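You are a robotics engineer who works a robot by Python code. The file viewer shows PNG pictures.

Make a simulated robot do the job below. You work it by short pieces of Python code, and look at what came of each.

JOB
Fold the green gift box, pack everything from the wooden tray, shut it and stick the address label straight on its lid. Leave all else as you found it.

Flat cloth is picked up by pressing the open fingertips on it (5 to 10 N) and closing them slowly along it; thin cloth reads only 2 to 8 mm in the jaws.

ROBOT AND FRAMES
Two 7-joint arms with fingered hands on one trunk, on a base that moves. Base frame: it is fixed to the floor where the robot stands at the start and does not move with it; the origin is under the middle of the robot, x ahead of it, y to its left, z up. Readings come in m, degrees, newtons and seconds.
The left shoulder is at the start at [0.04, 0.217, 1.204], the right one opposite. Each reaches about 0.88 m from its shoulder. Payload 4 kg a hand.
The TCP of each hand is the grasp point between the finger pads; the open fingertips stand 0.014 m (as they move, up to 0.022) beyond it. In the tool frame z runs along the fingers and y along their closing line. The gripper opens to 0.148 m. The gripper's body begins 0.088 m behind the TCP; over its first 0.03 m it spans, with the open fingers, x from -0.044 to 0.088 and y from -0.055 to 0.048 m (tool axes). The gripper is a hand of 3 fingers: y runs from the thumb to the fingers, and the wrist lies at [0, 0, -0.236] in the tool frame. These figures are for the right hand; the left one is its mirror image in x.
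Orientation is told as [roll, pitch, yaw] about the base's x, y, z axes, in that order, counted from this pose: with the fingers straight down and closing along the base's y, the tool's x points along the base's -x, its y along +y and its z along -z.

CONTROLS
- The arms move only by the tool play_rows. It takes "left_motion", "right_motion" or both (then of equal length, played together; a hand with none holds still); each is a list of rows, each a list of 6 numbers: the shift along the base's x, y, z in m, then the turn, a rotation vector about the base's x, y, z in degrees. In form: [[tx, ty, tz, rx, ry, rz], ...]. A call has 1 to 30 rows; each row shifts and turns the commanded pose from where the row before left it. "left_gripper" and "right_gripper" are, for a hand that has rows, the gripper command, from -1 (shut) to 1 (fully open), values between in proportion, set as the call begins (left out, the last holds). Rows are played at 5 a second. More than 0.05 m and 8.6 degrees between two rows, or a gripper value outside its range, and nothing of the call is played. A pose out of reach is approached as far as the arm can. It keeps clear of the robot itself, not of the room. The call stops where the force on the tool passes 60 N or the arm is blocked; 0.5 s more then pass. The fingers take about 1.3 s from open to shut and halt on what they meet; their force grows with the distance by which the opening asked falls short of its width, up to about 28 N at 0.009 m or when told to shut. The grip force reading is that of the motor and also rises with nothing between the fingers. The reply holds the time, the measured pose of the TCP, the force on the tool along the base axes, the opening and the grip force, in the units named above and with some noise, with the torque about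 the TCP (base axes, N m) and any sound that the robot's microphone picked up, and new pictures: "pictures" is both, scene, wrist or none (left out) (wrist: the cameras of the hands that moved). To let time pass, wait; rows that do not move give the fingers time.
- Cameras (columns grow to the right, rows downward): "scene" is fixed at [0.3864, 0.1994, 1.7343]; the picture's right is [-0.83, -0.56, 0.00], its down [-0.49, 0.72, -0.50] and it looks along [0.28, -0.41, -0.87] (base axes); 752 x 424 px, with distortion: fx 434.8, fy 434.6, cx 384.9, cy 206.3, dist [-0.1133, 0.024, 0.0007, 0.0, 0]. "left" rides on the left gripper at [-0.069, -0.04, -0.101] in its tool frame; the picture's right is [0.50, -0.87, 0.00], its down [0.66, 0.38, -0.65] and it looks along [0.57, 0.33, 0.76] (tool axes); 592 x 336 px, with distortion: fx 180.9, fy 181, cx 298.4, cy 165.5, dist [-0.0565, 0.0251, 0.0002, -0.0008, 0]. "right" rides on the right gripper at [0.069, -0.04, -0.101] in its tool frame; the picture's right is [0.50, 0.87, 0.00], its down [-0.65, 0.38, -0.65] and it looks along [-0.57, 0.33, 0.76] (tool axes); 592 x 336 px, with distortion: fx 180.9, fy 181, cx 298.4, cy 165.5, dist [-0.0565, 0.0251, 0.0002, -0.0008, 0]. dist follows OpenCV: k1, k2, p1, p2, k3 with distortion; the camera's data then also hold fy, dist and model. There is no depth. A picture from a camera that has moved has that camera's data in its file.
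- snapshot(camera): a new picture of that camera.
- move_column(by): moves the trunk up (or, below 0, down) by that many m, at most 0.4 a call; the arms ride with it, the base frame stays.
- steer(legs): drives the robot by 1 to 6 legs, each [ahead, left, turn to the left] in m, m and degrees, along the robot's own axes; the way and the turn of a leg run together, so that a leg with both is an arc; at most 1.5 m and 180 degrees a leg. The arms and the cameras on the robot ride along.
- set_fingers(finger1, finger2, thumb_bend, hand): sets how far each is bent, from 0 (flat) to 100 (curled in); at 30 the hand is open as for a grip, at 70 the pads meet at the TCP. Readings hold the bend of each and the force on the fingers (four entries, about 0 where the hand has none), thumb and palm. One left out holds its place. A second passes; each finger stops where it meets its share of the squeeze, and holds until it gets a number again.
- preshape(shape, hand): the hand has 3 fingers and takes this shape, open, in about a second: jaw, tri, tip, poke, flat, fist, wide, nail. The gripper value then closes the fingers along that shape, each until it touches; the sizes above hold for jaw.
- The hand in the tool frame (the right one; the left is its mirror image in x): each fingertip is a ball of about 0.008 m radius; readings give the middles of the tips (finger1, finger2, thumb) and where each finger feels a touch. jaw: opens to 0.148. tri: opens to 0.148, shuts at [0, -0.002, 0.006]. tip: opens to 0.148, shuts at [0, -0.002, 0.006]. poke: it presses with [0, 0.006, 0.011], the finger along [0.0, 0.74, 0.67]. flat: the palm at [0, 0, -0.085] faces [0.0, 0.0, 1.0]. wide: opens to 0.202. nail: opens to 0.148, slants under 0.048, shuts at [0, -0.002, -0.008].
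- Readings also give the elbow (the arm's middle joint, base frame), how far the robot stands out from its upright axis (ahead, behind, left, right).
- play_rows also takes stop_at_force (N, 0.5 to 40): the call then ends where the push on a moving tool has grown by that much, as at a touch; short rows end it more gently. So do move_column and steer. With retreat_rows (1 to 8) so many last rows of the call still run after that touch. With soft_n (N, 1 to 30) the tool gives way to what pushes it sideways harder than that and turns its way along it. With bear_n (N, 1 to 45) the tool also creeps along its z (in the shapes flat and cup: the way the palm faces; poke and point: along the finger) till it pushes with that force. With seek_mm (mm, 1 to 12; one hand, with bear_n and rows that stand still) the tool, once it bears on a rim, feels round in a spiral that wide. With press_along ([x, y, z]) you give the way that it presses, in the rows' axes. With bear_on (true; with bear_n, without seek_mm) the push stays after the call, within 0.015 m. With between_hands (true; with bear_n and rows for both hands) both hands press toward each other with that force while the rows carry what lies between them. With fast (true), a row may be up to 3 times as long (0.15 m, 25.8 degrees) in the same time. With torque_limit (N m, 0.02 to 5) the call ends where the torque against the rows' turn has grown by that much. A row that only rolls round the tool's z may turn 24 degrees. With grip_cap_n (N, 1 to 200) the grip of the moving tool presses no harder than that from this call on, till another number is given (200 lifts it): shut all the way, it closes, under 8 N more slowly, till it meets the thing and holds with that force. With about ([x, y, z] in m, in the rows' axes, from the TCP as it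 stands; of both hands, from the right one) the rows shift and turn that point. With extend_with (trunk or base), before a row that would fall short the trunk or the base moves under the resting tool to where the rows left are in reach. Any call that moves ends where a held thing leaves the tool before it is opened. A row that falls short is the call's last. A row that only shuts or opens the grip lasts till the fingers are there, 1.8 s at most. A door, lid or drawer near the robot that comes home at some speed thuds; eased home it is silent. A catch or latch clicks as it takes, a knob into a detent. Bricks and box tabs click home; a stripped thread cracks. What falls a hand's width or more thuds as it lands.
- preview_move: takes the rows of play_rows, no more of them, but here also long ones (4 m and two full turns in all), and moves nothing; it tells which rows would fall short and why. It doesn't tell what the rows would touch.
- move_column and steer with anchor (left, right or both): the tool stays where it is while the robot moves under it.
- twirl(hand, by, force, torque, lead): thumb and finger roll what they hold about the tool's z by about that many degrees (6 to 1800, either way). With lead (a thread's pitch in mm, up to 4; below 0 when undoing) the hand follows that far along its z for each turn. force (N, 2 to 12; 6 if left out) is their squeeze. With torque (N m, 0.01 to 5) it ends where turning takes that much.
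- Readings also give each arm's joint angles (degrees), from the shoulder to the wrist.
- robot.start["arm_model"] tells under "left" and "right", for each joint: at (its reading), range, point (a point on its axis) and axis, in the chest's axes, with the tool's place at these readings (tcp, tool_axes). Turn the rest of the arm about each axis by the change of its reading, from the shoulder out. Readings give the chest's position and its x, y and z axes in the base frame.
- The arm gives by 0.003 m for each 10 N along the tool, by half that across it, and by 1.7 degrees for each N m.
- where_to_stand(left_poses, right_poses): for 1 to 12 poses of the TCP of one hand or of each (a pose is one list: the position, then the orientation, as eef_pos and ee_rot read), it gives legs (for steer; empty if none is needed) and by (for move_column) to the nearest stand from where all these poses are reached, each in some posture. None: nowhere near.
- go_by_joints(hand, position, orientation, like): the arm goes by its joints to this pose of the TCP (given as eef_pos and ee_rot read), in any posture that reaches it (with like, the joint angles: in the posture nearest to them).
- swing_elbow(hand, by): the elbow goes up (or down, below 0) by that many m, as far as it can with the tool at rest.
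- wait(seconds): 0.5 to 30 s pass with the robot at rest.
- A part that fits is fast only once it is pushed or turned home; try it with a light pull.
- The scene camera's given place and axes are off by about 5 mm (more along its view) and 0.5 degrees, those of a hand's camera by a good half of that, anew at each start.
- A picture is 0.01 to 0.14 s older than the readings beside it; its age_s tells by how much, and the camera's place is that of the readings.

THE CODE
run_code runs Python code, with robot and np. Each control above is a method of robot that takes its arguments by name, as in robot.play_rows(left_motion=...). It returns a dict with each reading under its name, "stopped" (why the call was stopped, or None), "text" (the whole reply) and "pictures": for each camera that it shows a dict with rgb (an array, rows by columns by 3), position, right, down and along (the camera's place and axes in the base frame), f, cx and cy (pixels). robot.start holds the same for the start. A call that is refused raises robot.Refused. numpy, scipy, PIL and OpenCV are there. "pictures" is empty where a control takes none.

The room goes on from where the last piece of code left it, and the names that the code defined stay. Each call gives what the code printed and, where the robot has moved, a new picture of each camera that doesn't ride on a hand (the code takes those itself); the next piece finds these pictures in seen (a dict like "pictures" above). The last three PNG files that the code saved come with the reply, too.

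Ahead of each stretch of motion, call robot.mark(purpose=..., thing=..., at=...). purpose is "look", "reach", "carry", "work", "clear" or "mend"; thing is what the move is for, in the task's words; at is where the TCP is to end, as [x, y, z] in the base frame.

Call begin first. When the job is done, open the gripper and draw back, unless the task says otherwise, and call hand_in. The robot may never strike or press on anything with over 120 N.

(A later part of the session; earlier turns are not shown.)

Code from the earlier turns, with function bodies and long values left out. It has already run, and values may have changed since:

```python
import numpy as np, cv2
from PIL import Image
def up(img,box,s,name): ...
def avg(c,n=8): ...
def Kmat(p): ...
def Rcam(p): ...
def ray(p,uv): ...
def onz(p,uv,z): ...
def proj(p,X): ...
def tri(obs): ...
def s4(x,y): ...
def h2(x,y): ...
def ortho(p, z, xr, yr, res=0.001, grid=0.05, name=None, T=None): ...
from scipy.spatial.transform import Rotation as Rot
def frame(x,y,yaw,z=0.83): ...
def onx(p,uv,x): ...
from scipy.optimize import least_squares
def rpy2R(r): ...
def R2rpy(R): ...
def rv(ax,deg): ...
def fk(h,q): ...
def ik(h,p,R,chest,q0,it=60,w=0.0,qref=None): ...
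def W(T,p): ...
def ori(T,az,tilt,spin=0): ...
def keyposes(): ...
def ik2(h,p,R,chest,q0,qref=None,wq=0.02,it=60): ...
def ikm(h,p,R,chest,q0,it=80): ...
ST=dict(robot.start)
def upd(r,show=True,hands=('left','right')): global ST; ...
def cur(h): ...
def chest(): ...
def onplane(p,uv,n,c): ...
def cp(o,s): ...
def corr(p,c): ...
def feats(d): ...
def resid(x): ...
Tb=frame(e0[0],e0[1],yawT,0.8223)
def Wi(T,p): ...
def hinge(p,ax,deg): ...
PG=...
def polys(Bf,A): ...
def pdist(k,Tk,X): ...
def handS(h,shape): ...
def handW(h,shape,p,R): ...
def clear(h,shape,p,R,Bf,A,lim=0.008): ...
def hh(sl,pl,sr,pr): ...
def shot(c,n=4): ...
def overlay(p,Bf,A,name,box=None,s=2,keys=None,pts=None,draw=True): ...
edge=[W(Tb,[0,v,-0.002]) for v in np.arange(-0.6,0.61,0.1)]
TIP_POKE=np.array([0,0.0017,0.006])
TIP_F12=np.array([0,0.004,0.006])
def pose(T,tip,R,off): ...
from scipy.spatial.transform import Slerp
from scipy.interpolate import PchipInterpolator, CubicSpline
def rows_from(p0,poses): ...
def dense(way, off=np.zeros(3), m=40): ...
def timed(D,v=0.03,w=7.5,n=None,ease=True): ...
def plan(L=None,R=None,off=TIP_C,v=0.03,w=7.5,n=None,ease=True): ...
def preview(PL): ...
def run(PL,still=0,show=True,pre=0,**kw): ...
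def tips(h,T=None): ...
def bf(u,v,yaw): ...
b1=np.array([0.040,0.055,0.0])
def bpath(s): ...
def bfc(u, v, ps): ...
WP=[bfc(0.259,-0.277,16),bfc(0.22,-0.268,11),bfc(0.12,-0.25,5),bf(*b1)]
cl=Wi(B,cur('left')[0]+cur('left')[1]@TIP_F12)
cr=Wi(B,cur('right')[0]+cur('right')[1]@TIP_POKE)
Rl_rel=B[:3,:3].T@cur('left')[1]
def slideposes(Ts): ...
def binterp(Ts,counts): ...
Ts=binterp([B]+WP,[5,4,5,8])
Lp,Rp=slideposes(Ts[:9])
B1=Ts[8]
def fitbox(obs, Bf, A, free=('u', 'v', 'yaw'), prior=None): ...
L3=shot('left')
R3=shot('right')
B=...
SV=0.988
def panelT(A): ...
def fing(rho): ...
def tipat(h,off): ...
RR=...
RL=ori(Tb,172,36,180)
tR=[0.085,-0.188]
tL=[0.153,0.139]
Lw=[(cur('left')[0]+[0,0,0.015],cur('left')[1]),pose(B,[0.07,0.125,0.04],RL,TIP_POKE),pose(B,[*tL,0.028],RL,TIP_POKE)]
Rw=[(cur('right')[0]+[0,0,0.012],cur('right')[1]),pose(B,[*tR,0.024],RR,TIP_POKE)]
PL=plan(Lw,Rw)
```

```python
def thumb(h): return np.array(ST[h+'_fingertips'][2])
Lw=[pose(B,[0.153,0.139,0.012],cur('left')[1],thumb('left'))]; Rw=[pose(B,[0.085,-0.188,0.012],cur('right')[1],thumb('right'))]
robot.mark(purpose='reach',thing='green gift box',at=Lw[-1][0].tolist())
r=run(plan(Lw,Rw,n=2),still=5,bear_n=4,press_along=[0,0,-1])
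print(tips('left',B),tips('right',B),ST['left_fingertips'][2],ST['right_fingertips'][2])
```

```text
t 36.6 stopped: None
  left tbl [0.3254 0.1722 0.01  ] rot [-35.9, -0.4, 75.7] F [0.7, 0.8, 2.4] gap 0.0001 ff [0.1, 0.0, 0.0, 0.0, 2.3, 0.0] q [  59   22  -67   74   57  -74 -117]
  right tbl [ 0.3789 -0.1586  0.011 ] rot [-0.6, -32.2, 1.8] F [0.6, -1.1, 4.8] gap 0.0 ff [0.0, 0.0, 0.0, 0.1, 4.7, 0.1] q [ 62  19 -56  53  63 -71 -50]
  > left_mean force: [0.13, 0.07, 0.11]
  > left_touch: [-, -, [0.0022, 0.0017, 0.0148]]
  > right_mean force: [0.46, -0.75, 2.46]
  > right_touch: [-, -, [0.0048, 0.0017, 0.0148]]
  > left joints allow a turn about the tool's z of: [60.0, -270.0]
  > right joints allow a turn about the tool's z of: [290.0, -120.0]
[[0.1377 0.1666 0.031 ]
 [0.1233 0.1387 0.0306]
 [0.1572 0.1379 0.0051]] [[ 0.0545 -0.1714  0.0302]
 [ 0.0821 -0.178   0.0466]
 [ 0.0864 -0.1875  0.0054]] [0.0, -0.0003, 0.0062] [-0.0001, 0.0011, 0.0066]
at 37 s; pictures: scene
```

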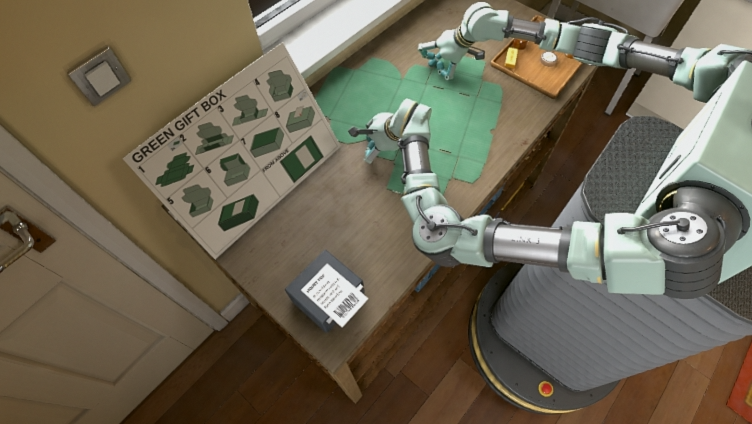

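```python
def bfc(u,v,ps):
    T=bf(0,0,ps); T[:3,3]=W(Tb,[u,v,0])-T[:3,:3]@np.array([-.068,-.266,0]); return T
print(Wi(Tb,W(B,[-.068,-.266,0])))
WP=[bfc(0.258,-0.274,16.5),bfc(0.22,-0.265,11),bfc(0.12,-0.247,5),bf(*b1)]
Ts=binterp([B]+WP,[5,4,5,8])
zl=Wi(B,tipat('left',TIP_POKE))[2]; zr=Wi(B,tipat('right',TIP_POKE))[2]
Rl0=cur('left')[1]; Rr0=cur('right')[1]
def sp(i):
    T=Ts[i]; a=min(1,(i+1)/2); ul=np.interp(i,[0,2,6,10],[0.156,0.160,0.160,0.148])
    return pose(T,[ul,0.138,zl],Rl0,TIP_POKE),pose(T,[0.085-0.005*a,-0.188+0.005*a,zr],Rr0,TIP_POKE)
Lp,Rp=zip(*[sp(i) for i in range(9)])
robot.mark(purpose='carry',thing='green gift box',at=sp(len(Ts)-1)[0][0].tolist())
r=run({'left':Lp,'right':Rp},bear_n=3,press_along=[0,0,-1])
B1=Ts[8]; print(tips('left',B1),tips('right',B1))
overlay(shot('right'),B1,{},'r.png',pts=edge); overlay(shot('left'),B1,{},'l.png',pts=edge); overlay(shot('scene'),B1,{},'s.png',(290,0,630,260),4,pts=edge);
```

```text
[ 0.26734387 -0.28660888  0.        ]
t 39.1 stopped: None
  left tbl [0.3591 0.1725 0.0087] rot [-35.9, -0.4, 75.6] F [-0.6, -0.2, 1.4] gap 0.0001 ff [0.0, 0.0, 0.0, 0.0, 1.6, 0.0] q [  62   18  -67   62   59  -68 -125]
  right tbl [ 0.3463 -0.1579  0.0124] rot [-0.5, -32.2, 1.8] F [0.7, 0.1, 3.7] gap 0.0 ff [0.1, 0.0, 0.0, 0.0, 4.8, 0.0] q [ 58  24 -57  66  63 -77 -40]
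  > left_touch: [-, -, [0.0014, 0.0002, 0.0169]]
  > right_touch: [-, -, [0.0046, 0.0003, 0.0123]]
  > left joints allow a turn about the tool's z of: [50.0, -320.0]
  > right joints allow a turn about the tool's z of: [260.0, -140.0]
[[0.1313 0.1604 0.0297]
 [0.1222 0.1304 0.0293]
 [0.1567 0.135  0.0028]] [[ 0.0458 -0.1742  0.0316]
 [ 0.0741 -0.1756  0.048 ]
 [ 0.0801 -0.1841  0.0068]]
at 39 s; pictures: scene, r.png, l.png, s.png
```

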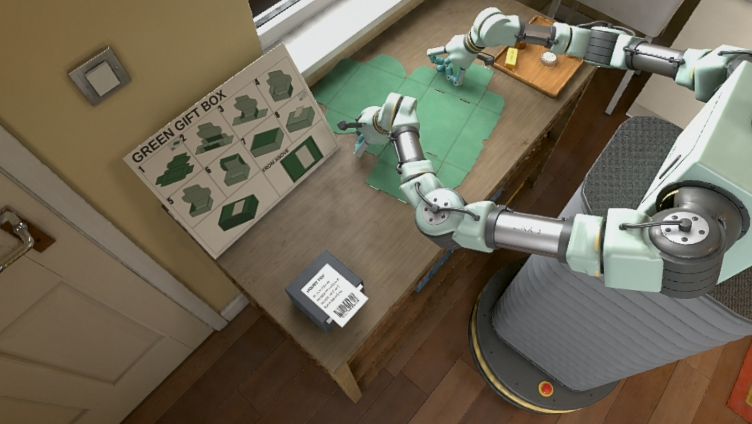

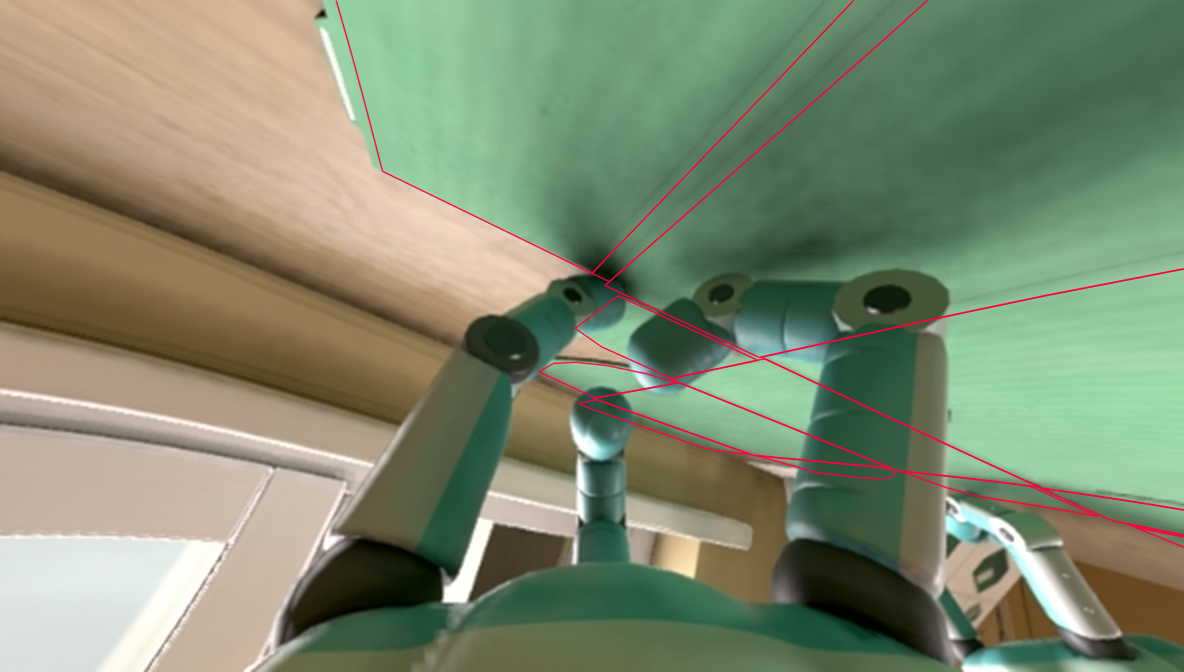

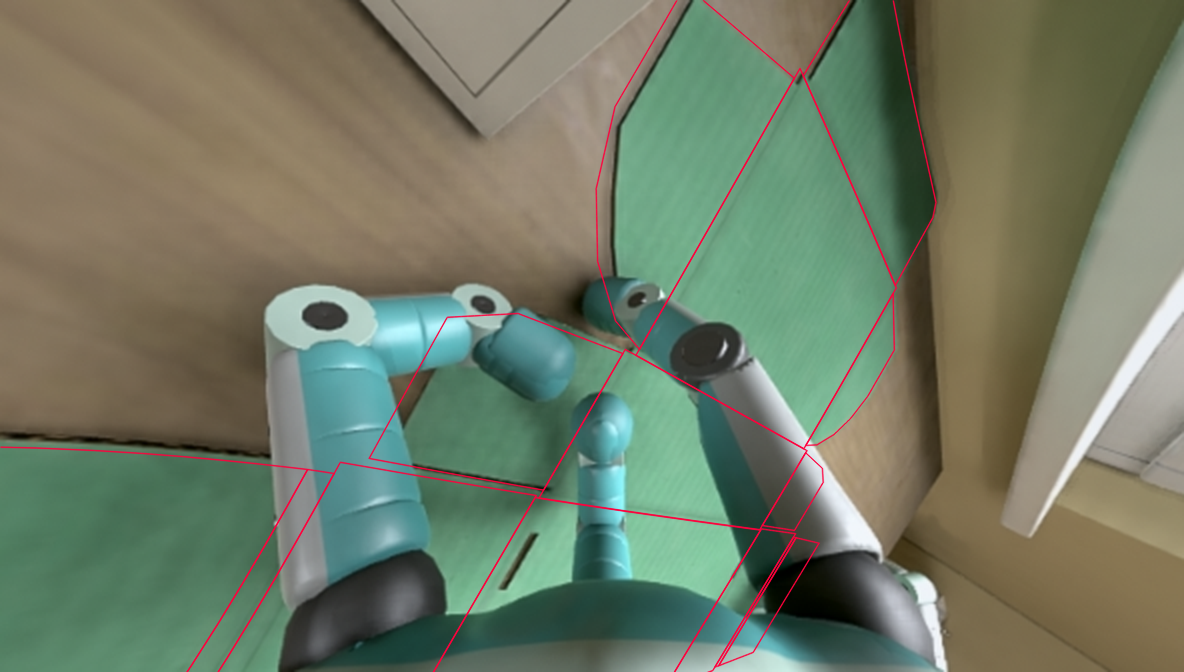

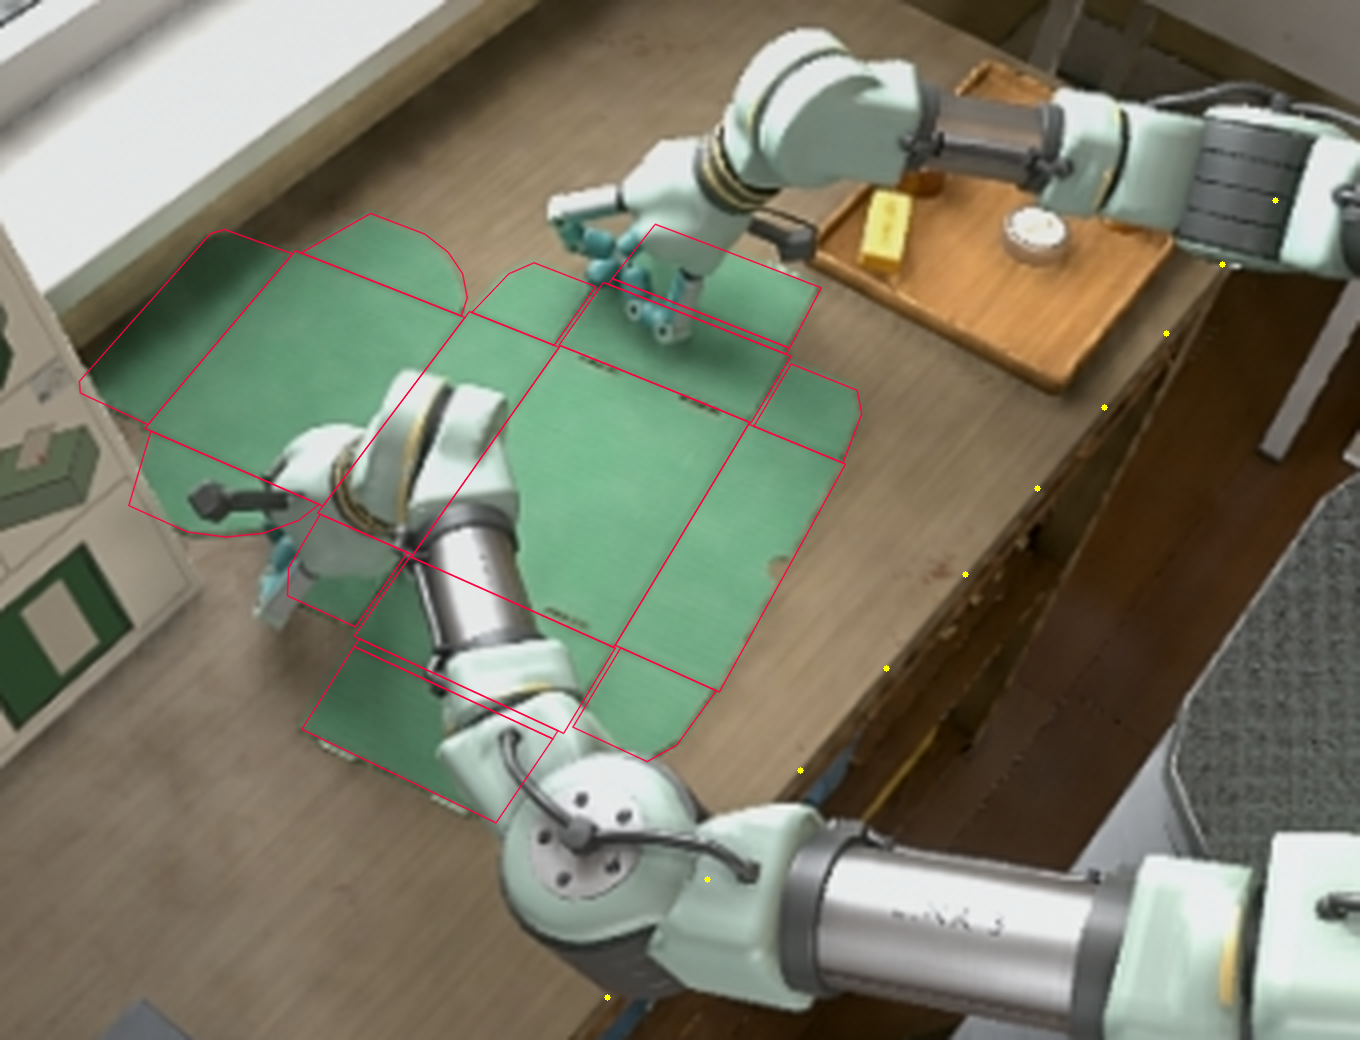

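```python
R4=shot('right',8); L4=shot('left',8)
a=overlay(R4,B1,{},None,(230,110,350,210),6,draw=False); b=overlay(L4,B1,{},None,(250,110,370,210),6,draw=False)
Image.fromarray(np.hstack([a,b])).save('r.png')
```

```text
at 39 s; pictures: r.png
```

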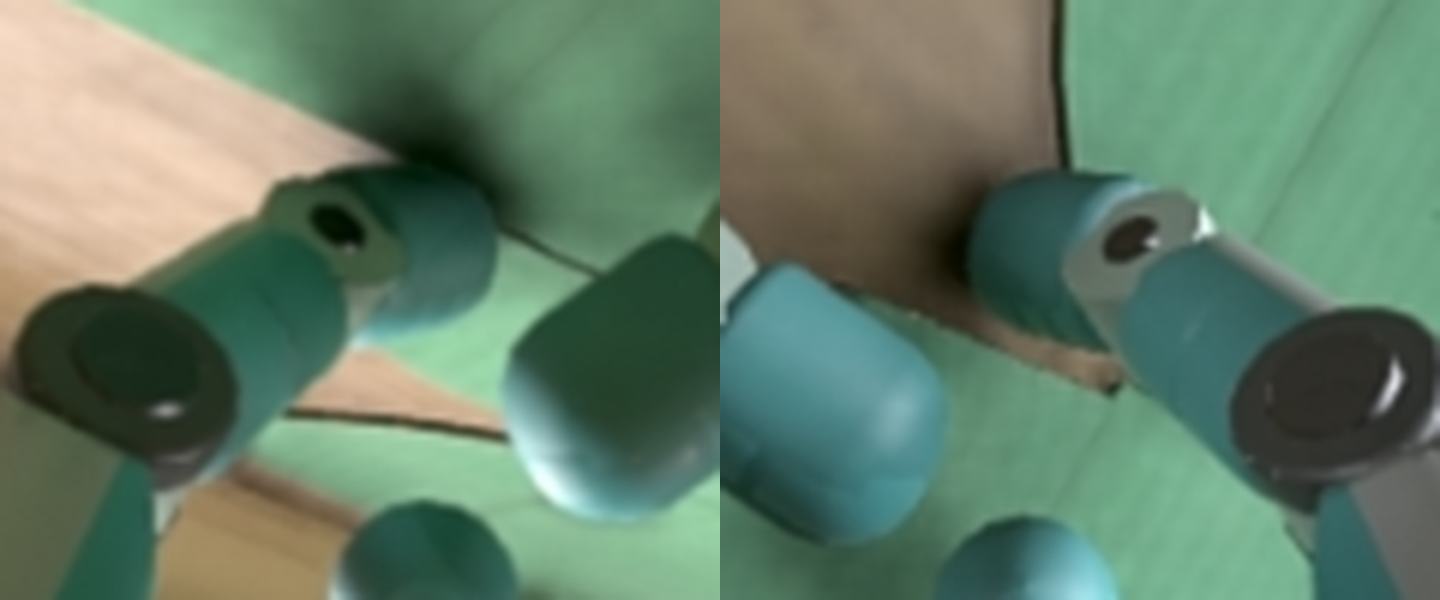

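```python
zl=Wi(B,tipat('left',TIP_POKE))[2]; zr=Wi(B,tipat('right',TIP_POKE))[2]
Ts2=binterp([Ts[8],WP[2],WP[3]],[8,10]); Ts2=[bf(*(np.array([*Wi(Tb,T[:3,3])[:2],np.degrees(np.arctan2(*(Tb[:3,:3].T@T[:3,0])[[1,0]]))]))) for T in Ts2]
Lp=[pose(T,[np.interp(i,[0,2],[0.154,0.147]),0.138,zl],Rl0,TIP_POKE) for i,T in enumerate(Ts2)]; Rp=[pose(T,[0.080,-0.183,zr],Rr0,TIP_POKE) for T in Ts2]
PL={'left':Lp,'right':Rp}; preview(PL)
r=run(PL,bear_n=3,press_along=[0,0,-1])
B1=Ts2[-1]; print(tips('left',B1),tips('right',B1))
R4=shot('right'); L4=shot('left'); S4=shot('scene')
overlay(R4,B1,{},'r.png',pts=edge); overlay(L4,B1,{},'l.png',pts=edge); overlay(S4,B1,{},'s.png',(290,0,630,260),4,pts=edge);
```

```text
every row is in reach
left fingertips at the last pose, as now bent (base frame): [[0.657, -0.306, 0.853], [0.651, -0.337, 0.853], [0.685, -0.329, 0.827]]
right fingertips at the last pose, as now bent (base frame): [[0.544, -0.633, 0.853], [0.573, -0.632, 0.87], [0.579, -0.64, 0.828]]
t 43.3 stopped: None
  left tbl [0.1853 0.1929 0.0081] rot [-36.0, -0.3, 75.6] F [1.0, 0.3, 3.0] gap 0.0001 ff [0.0, 0.0, 0.0, 0.0, 3.2, 0.0] q [ 50  38 -69 111  55 -91 -94]
  right tbl [ 0.1163 -0.1295  0.0114] rot [-0.6, -32.2, 1.8] F [2.0, -0.4, 3.6] gap 0.0 ff [0.0, 0.0, 0.0, 0.0, 4.8, 0.0] q [  41   40  -61  124   61 -106    4]
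  > left_touch: [-, -, [0.0005, 0.0026, 0.0129]]
  > right_touch: [-, -, [0.003, -0.0013, 0.0132]]
  > left joints allow a turn about the tool's z of: [120.0, -210.0]
  > right joints allow a turn about the tool's z of: [200.0, -220.0]
[[0.1205 0.1571 0.029 ]
 [0.1173 0.1258 0.0287]
 [0.1487 0.1375 0.0037]] [[ 0.0442 -0.1796  0.0306]
 [ 0.0722 -0.1756  0.047 ]
 [ 0.0801 -0.184   0.0061]]
at 43 s; pictures: scene, r.png, l.png, s.png
```

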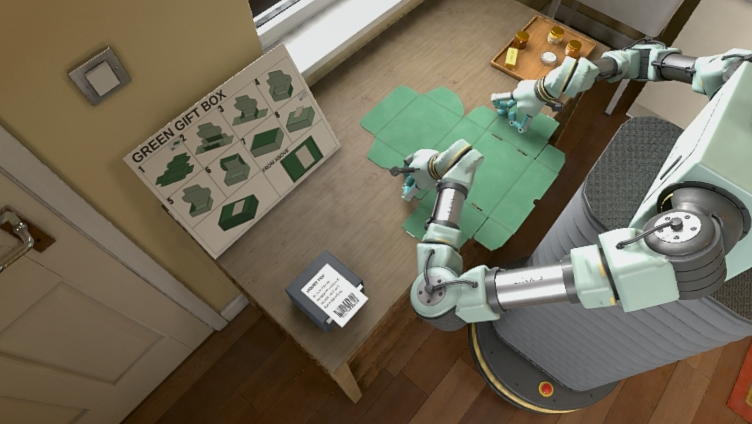

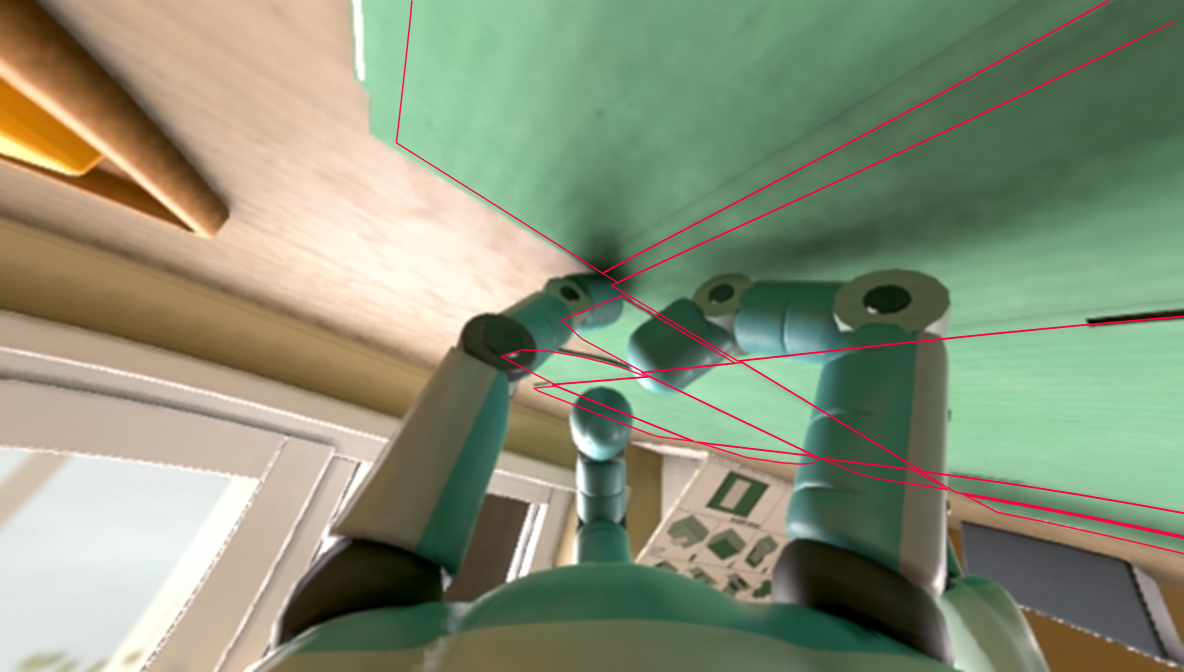

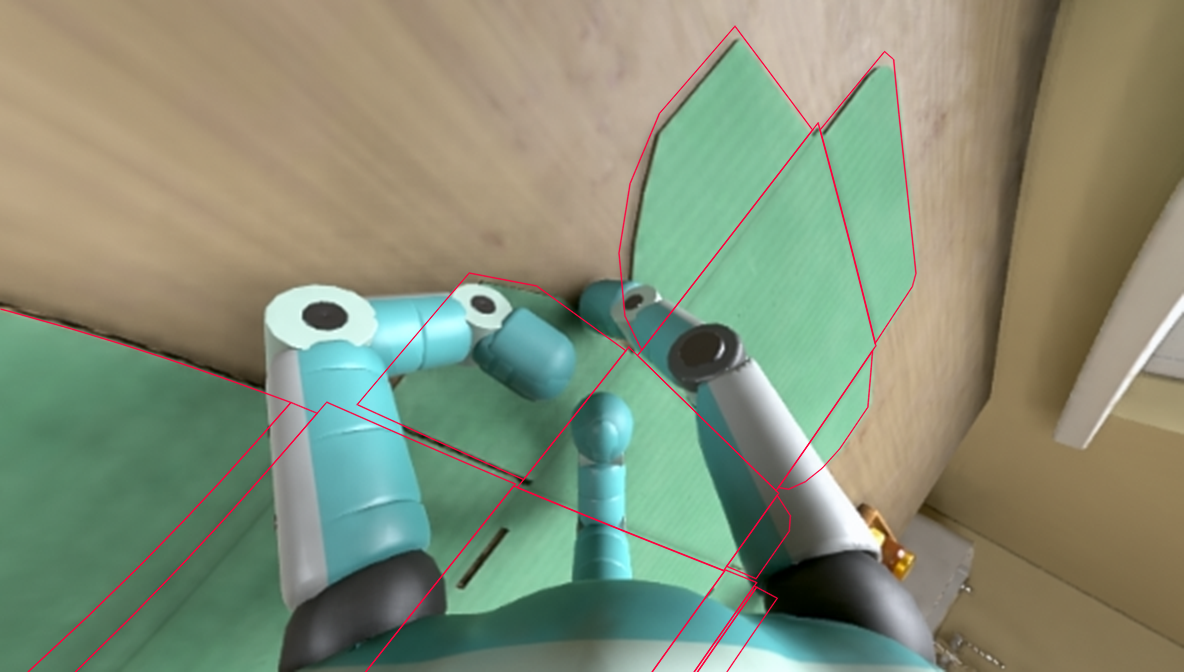

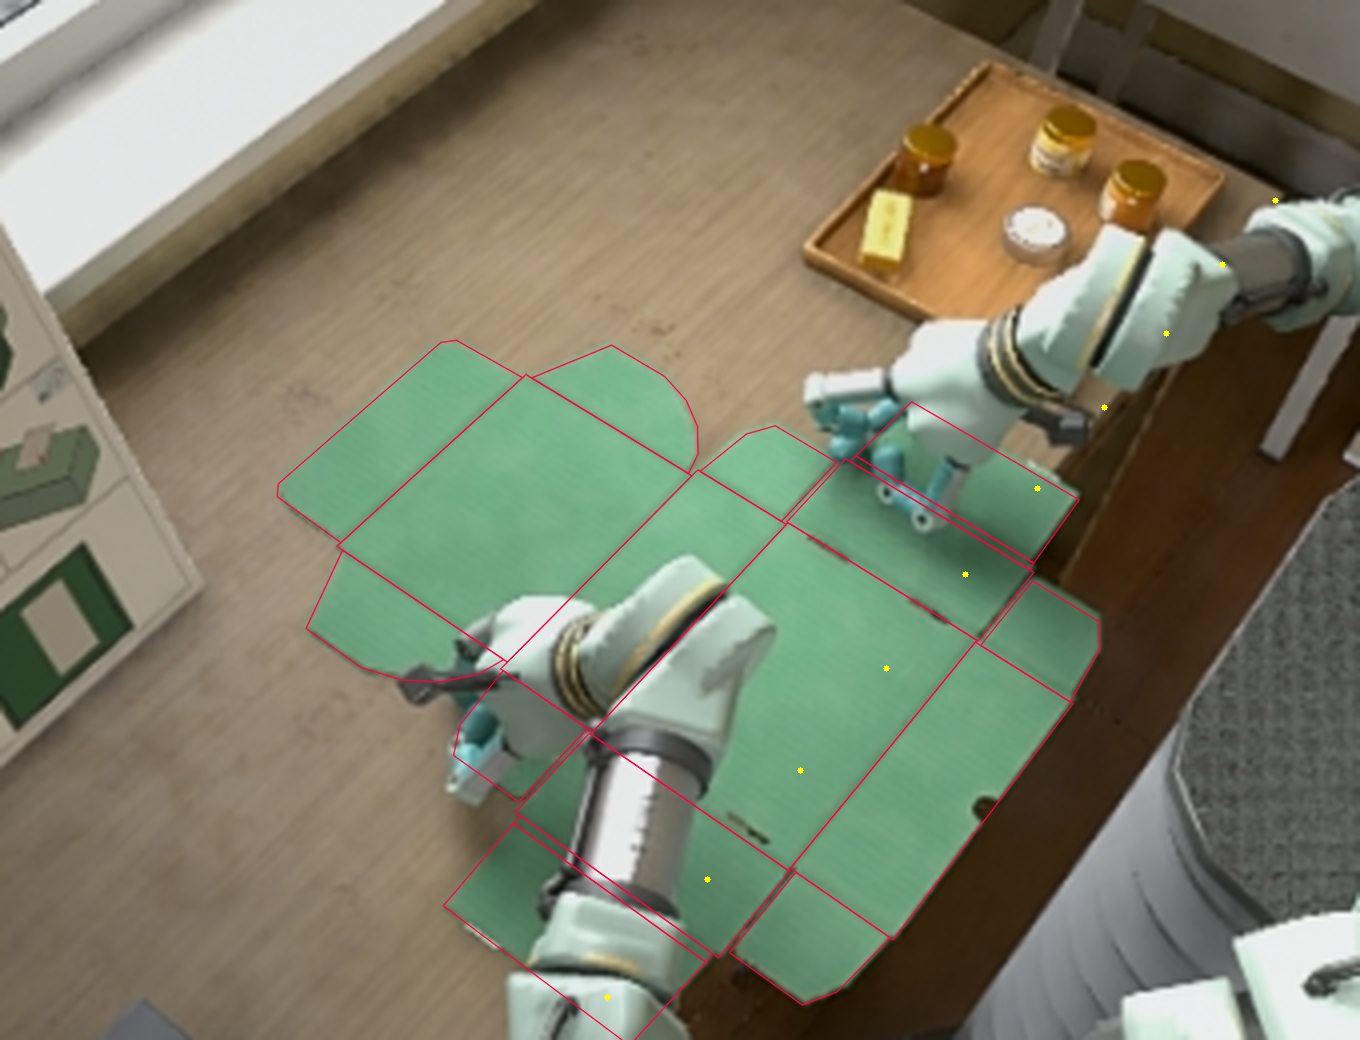

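```python
B=bf(0.040,0.052,0.0)
RL=ori(Tb,160,40,180); RR=ori(Tb,-98,40)
Lw=[(cur('left')[0]+[0,0,0.015],cur('left')[1]),pose(B,[0.03,0.07,0.04],RL,TIP_POKE),pose(B,[-0.064,0.0,0.016],RL,TIP_POKE)]
Rw=[(cur('right')[0]+[0,0,0.015],cur('right')[1]),pose(B,[0.16,-0.195,0.028],Slerp([0,1],Rot.from_matrix([cur('right')[1],RR]))(0.7).as_matrix(),TIP_POKE),pose(B,[0.205,-0.185,0.0105],RR,TIP_POKE)]
PL=plan(Lw,Rw); print(len(PL['left'])); preview(PL)
for h in PL:
    for i,x in enumerate(PL[h]): 
        c=clear(h,'poke',*x,B,{},0.004)
        if c: print(h,i,c)
robot.mark(purpose='reach',thing='green gift box',at=Rw[-1][0].tolist())
r=run(PL)
print(tips('left',B),tips('right',B))
R4=shot('right'); L4=shot('left')
overlay(R4,B,{},'r.png',pts=edge); overlay(L4,B,{},'l.png',pts=edge);
```

```text
11
every row is in reach
left fingertips at the last pose, as now bent (base frame): [[0.435, -0.417, 0.864], [0.422, -0.446, 0.863], [0.457, -0.445, 0.84]]
right fingertips at the last pose, as now bent (base frame): [[0.683, -0.674, 0.868], [0.715, -0.682, 0.867], [0.703, -0.66, 0.832]]
t 46.4 stopped: None
  left tbl [-0.0279  0.0531  0.0211] rot [-39.6, 0.1, 63.7] F [0.2, 0.0, 0.4] gap 0.0001 ff [0.1, 0.0, 0.1, 0.1, 0.1, 0.1] q [  34   21  -81  142   53 -136  -62]
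  right tbl [ 0.2437 -0.138   0.0127] rot [40.2, 0.3, -14.4] F [-0.2, 0.5, -0.4] gap 0.0 ff [0.0, 0.0, 0.1, 0.1, 0.0, 0.0] q [ 54  30 -46  59 116 -91 -43]
  > left joints allow a turn about the tool's z of: [170.0, -100.0]
  > right joints allow a turn about the tool's z of: [240.0, -130.0]
[[-0.0894  0.0255  0.0402]
 [-0.099  -0.0044  0.0402]
 [-0.0645 -0.0002  0.017 ]] [[ 0.1859 -0.202   0.0437]
 [ 0.2184 -0.2058  0.0426]
 [ 0.2048 -0.186   0.0077]]
at 46 s; pictures: scene, r.png, l.png
```

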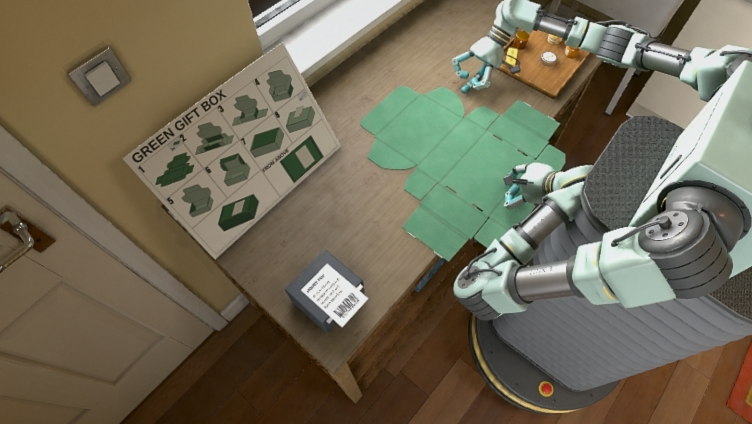

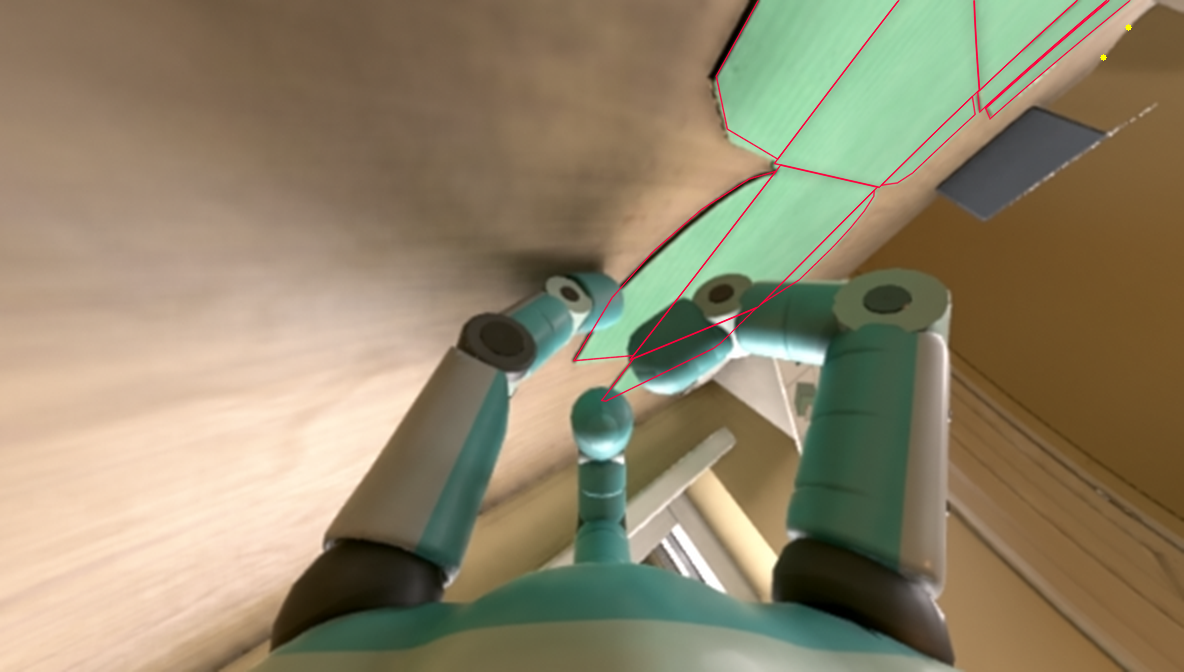

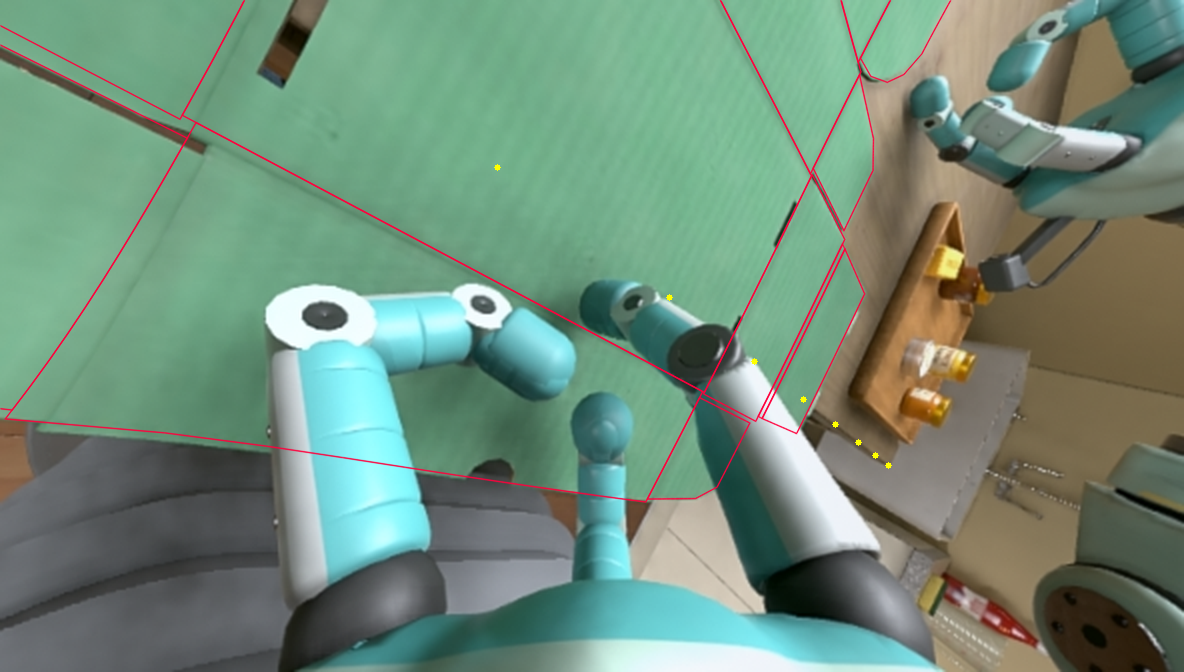

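```python
robot.mark(purpose='work',thing='green gift box',at=(cur('left')[0]+[0,0,-0.017]).tolist())
r=upd(robot.play_rows(left_motion=[[0,0,-0.007,0,0,0],[0,0,-0.004,0,0,0],[0,0,-0.003,0,0,0],[0,0,-0.003,0,0,0],[0]*6,[0]*6]),hands=('left',))
print(tips('left',B),tips('right',B))
R4=shot('right'); L4=shot('left')
overlay(R4,B,{},'r.png',pts=edge); overlay(L4,B,{},'l.png',pts=edge);
```

```text
t 47.7 stopped: None
  left tbl [-0.0278  0.0531  0.007 ] rot [-39.9, 0.1, 63.7] F [-1.2, 1.7, 5.2] gap 0.0001 ff [0.0, 0.1, 0.0, 0.1, 5.2, 0.1] q [  35   22  -84  139   47 -130  -64]
  > left_mean force: [-0.5, 1.91, 4.41]
  > left_touch: [-, -, [-0.0052, 0.002, 0.0154]]
  > right_mean force: [-0.03, -0.28, -0.05]
  > left joints allow a turn about the tool's z of: [170.0, -100.0]
[[-0.0894  0.0256  0.0259]
 [-0.0989 -0.0044  0.0259]
 [-0.0643 -0.0002  0.0029]] [[ 0.1857 -0.2022  0.0431]
 [ 0.2182 -0.206   0.0421]
 [ 0.2047 -0.1861  0.0072]]
at 48 s; pictures: scene, r.png, l.png
```

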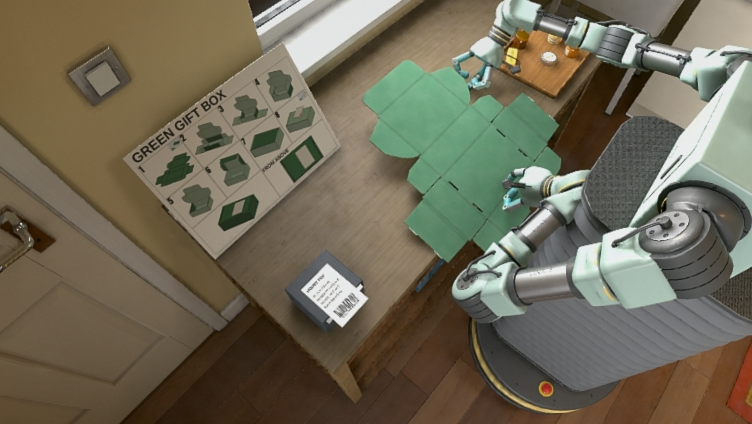

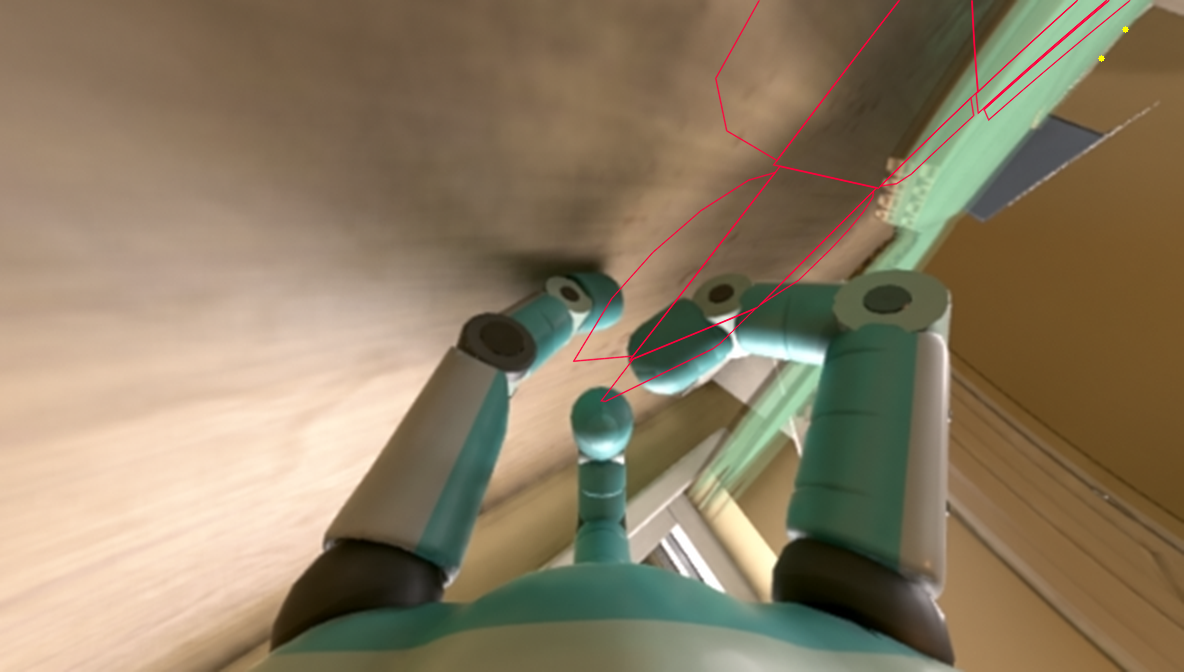

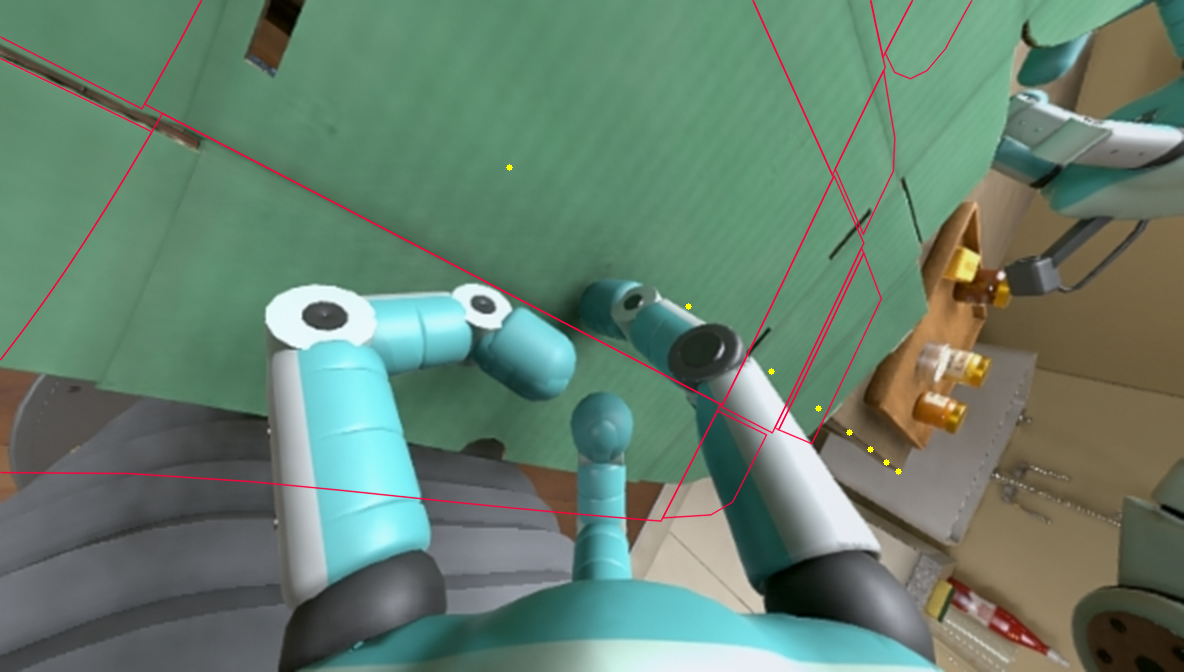

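```python
R4=shot('right'); L4=shot('left'); S4=shot('scene')
def tilted(B,deg): return Tb@hinge([0,0,-0.002],[0,-1,0],deg)@np.linalg.inv(Tb)@B
Bt=tilted(B,12); A={'back':-4,'lid':-1}
overlay(R4,Bt,A,'r.png'); overlay(L4,Bt,A,'l.png'); overlay(S4,Bt,A,'s.png',(350,40,590,270),5);
```

```text
at 48 s; pictures: r.png, l.png, s.png
```

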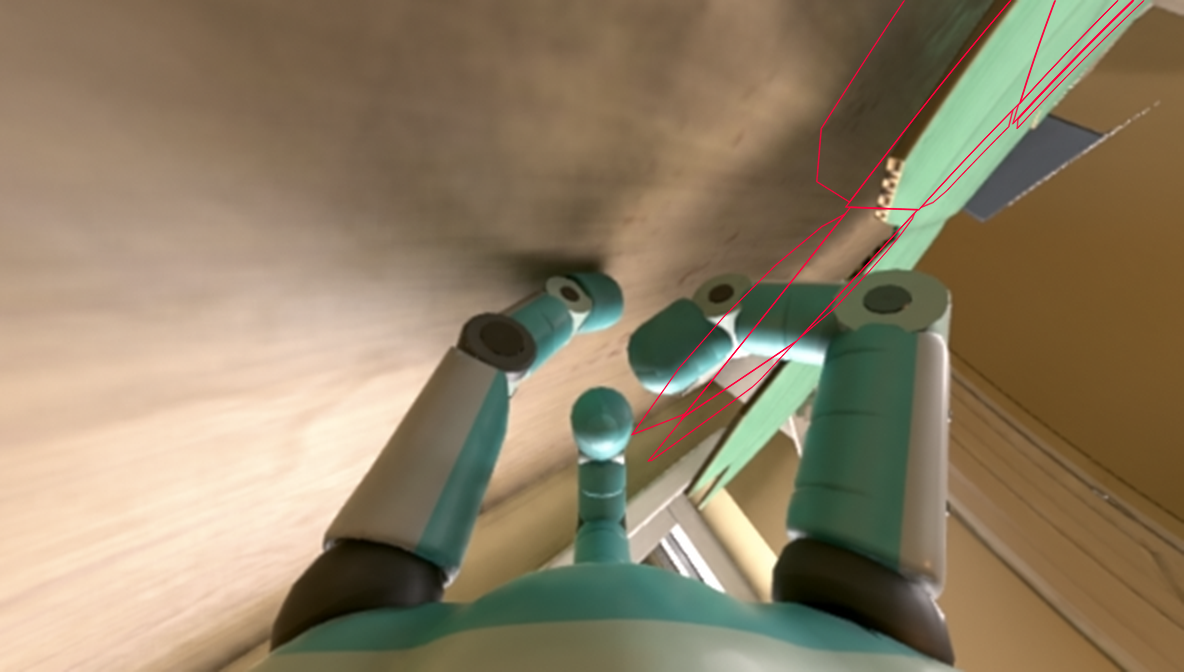

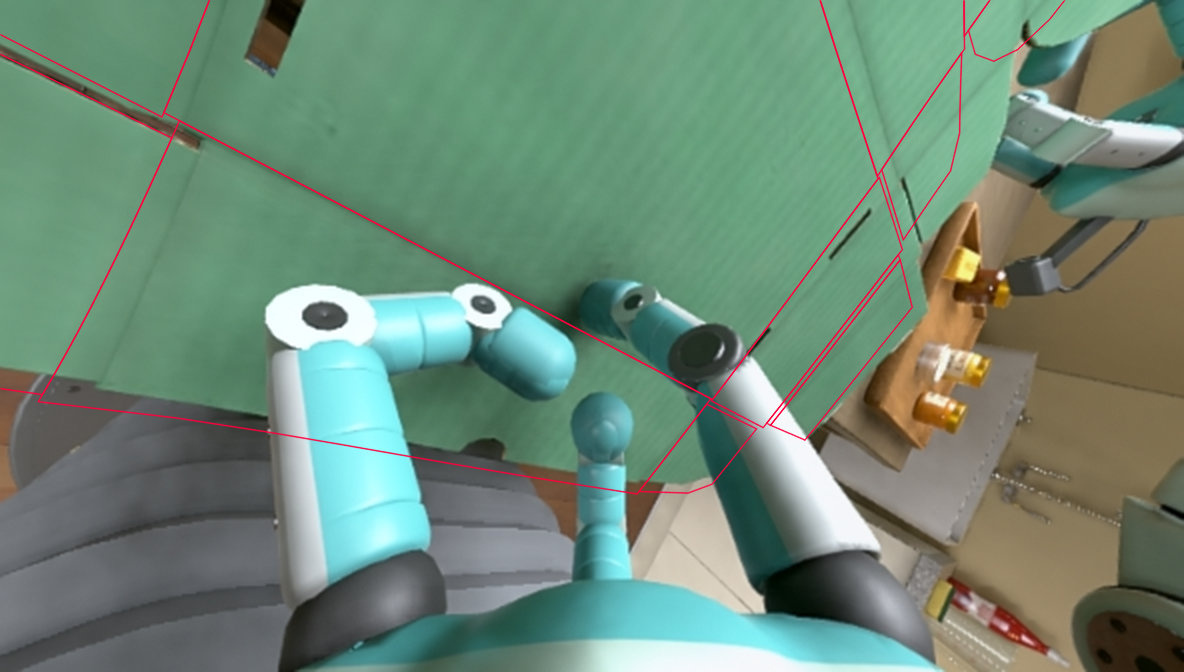

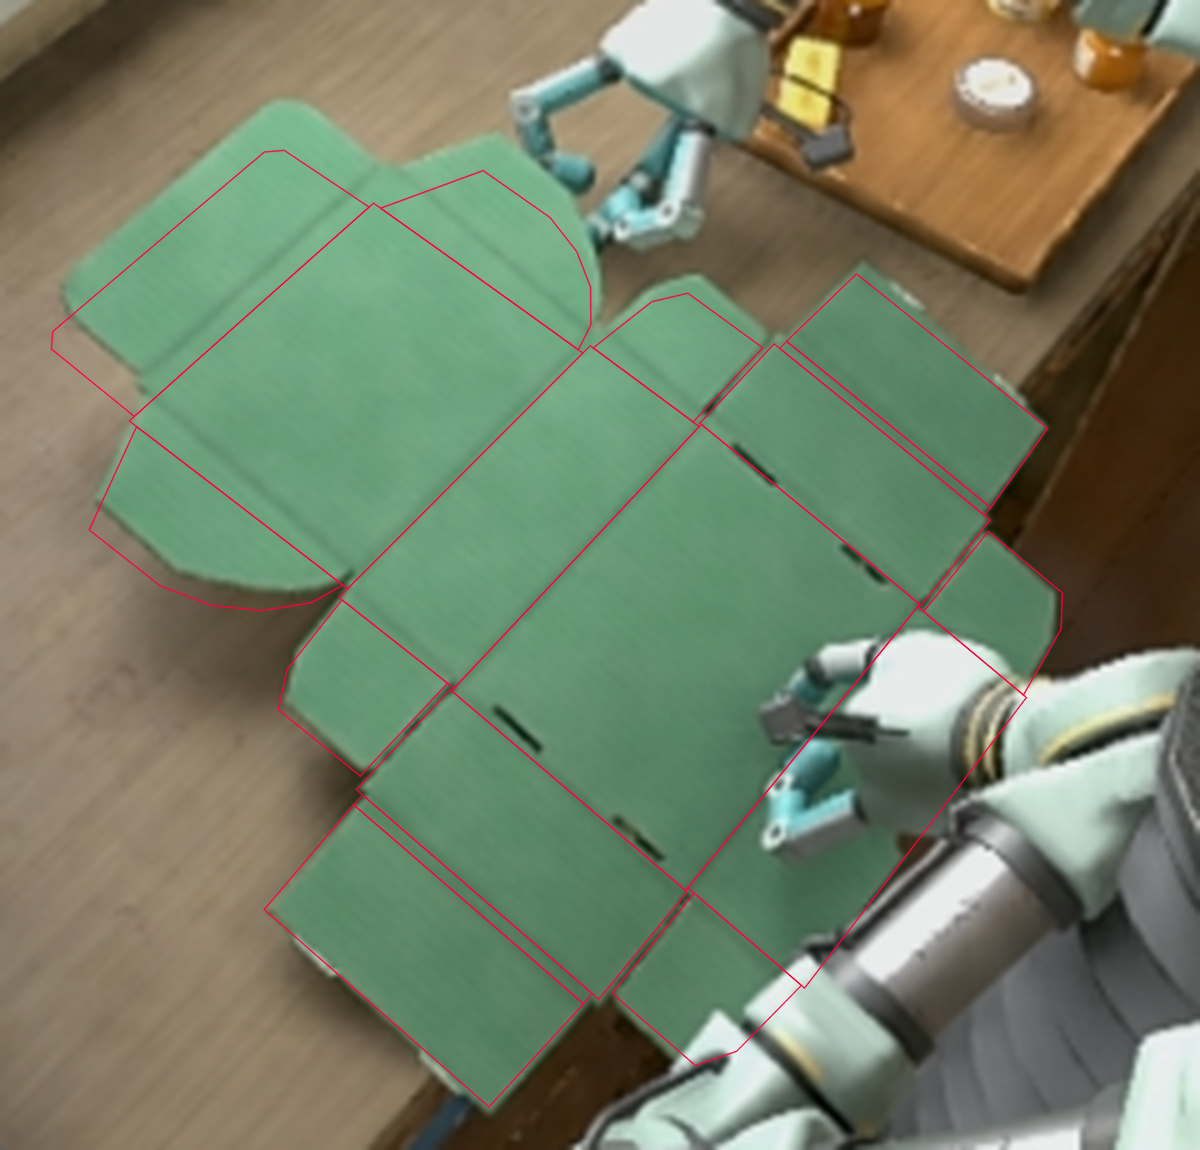

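```python
c=cp((350,40),5)
Bt,A=fitbox([(S4,c(378,167),'lid',(.291,-.102)),(S4,c(138,388),'lid',(.291,.102)),(S4,c(597,330),'lid',(.147,-.103)),(S4,c(350,573),'lid',(.147,.103)),
(S4,c(755,466),'base',(.039,-.1055)),(S4,c(863,565),'base',(-.039,-.1055)),(S4,c(518,728),'base',(.039,.1055)),(S4,c(638,838),'base',(-.039,.1055)),
(L4,h2(200,145),'base',(-.076,.108)),(L4,h2(850,235),'base',(.039,-.1055)),(L4,h2(903,180),'base',(.076,-.108)),(L4,h2(487,455),'front',(-.147,0)),(L4,h2(1027,25),'lid',(.147,-.103)),(R4,h2(897,160),'beR',(.129,-.178))],Bt,A,('u','v','z','yaw','pitch','back','lid','front'))
overlay(R4,Bt,A,'r.png'); overlay(L4,Bt,A,'l.png')
print(Wi(Tb,polys(Bt,A)['wR']).round(3))
```

```text
{'u': (0.0376, 0.0004), 'v': (0.0497, 0.0005), 'z': (0.0118, 0.0009), 'yaw': (0.6, 0.2), 'pitch': (-18.3, 0.9), 'back': (-4.1, 1.7), 'lid': (-2.7, 1.6), 'front': (4.9, 2.5)} res [ 1.4 -1.2  0.2  0.6 -0.4  0.2  2.1 -1.4 -1.3 -0.6 -0.5 -0.3  0.4 -1.8
  0.  -1.5  1.2 -1.2 -0.2  1.2 -1.4  1.5 -3.2 -1.9  0.3  0.6 -0.2 -0.2]
[[ 0.183 -0.05   0.053]
 [ 0.188 -0.069  0.054]
 [ 0.203 -0.09   0.057]
 [ 0.223 -0.104  0.061]
 [ 0.247 -0.113  0.066]
 [ 0.293 -0.112  0.076]
 [ 0.316 -0.049  0.08 ]]
at 48 s; pictures: r.png, l.png
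```

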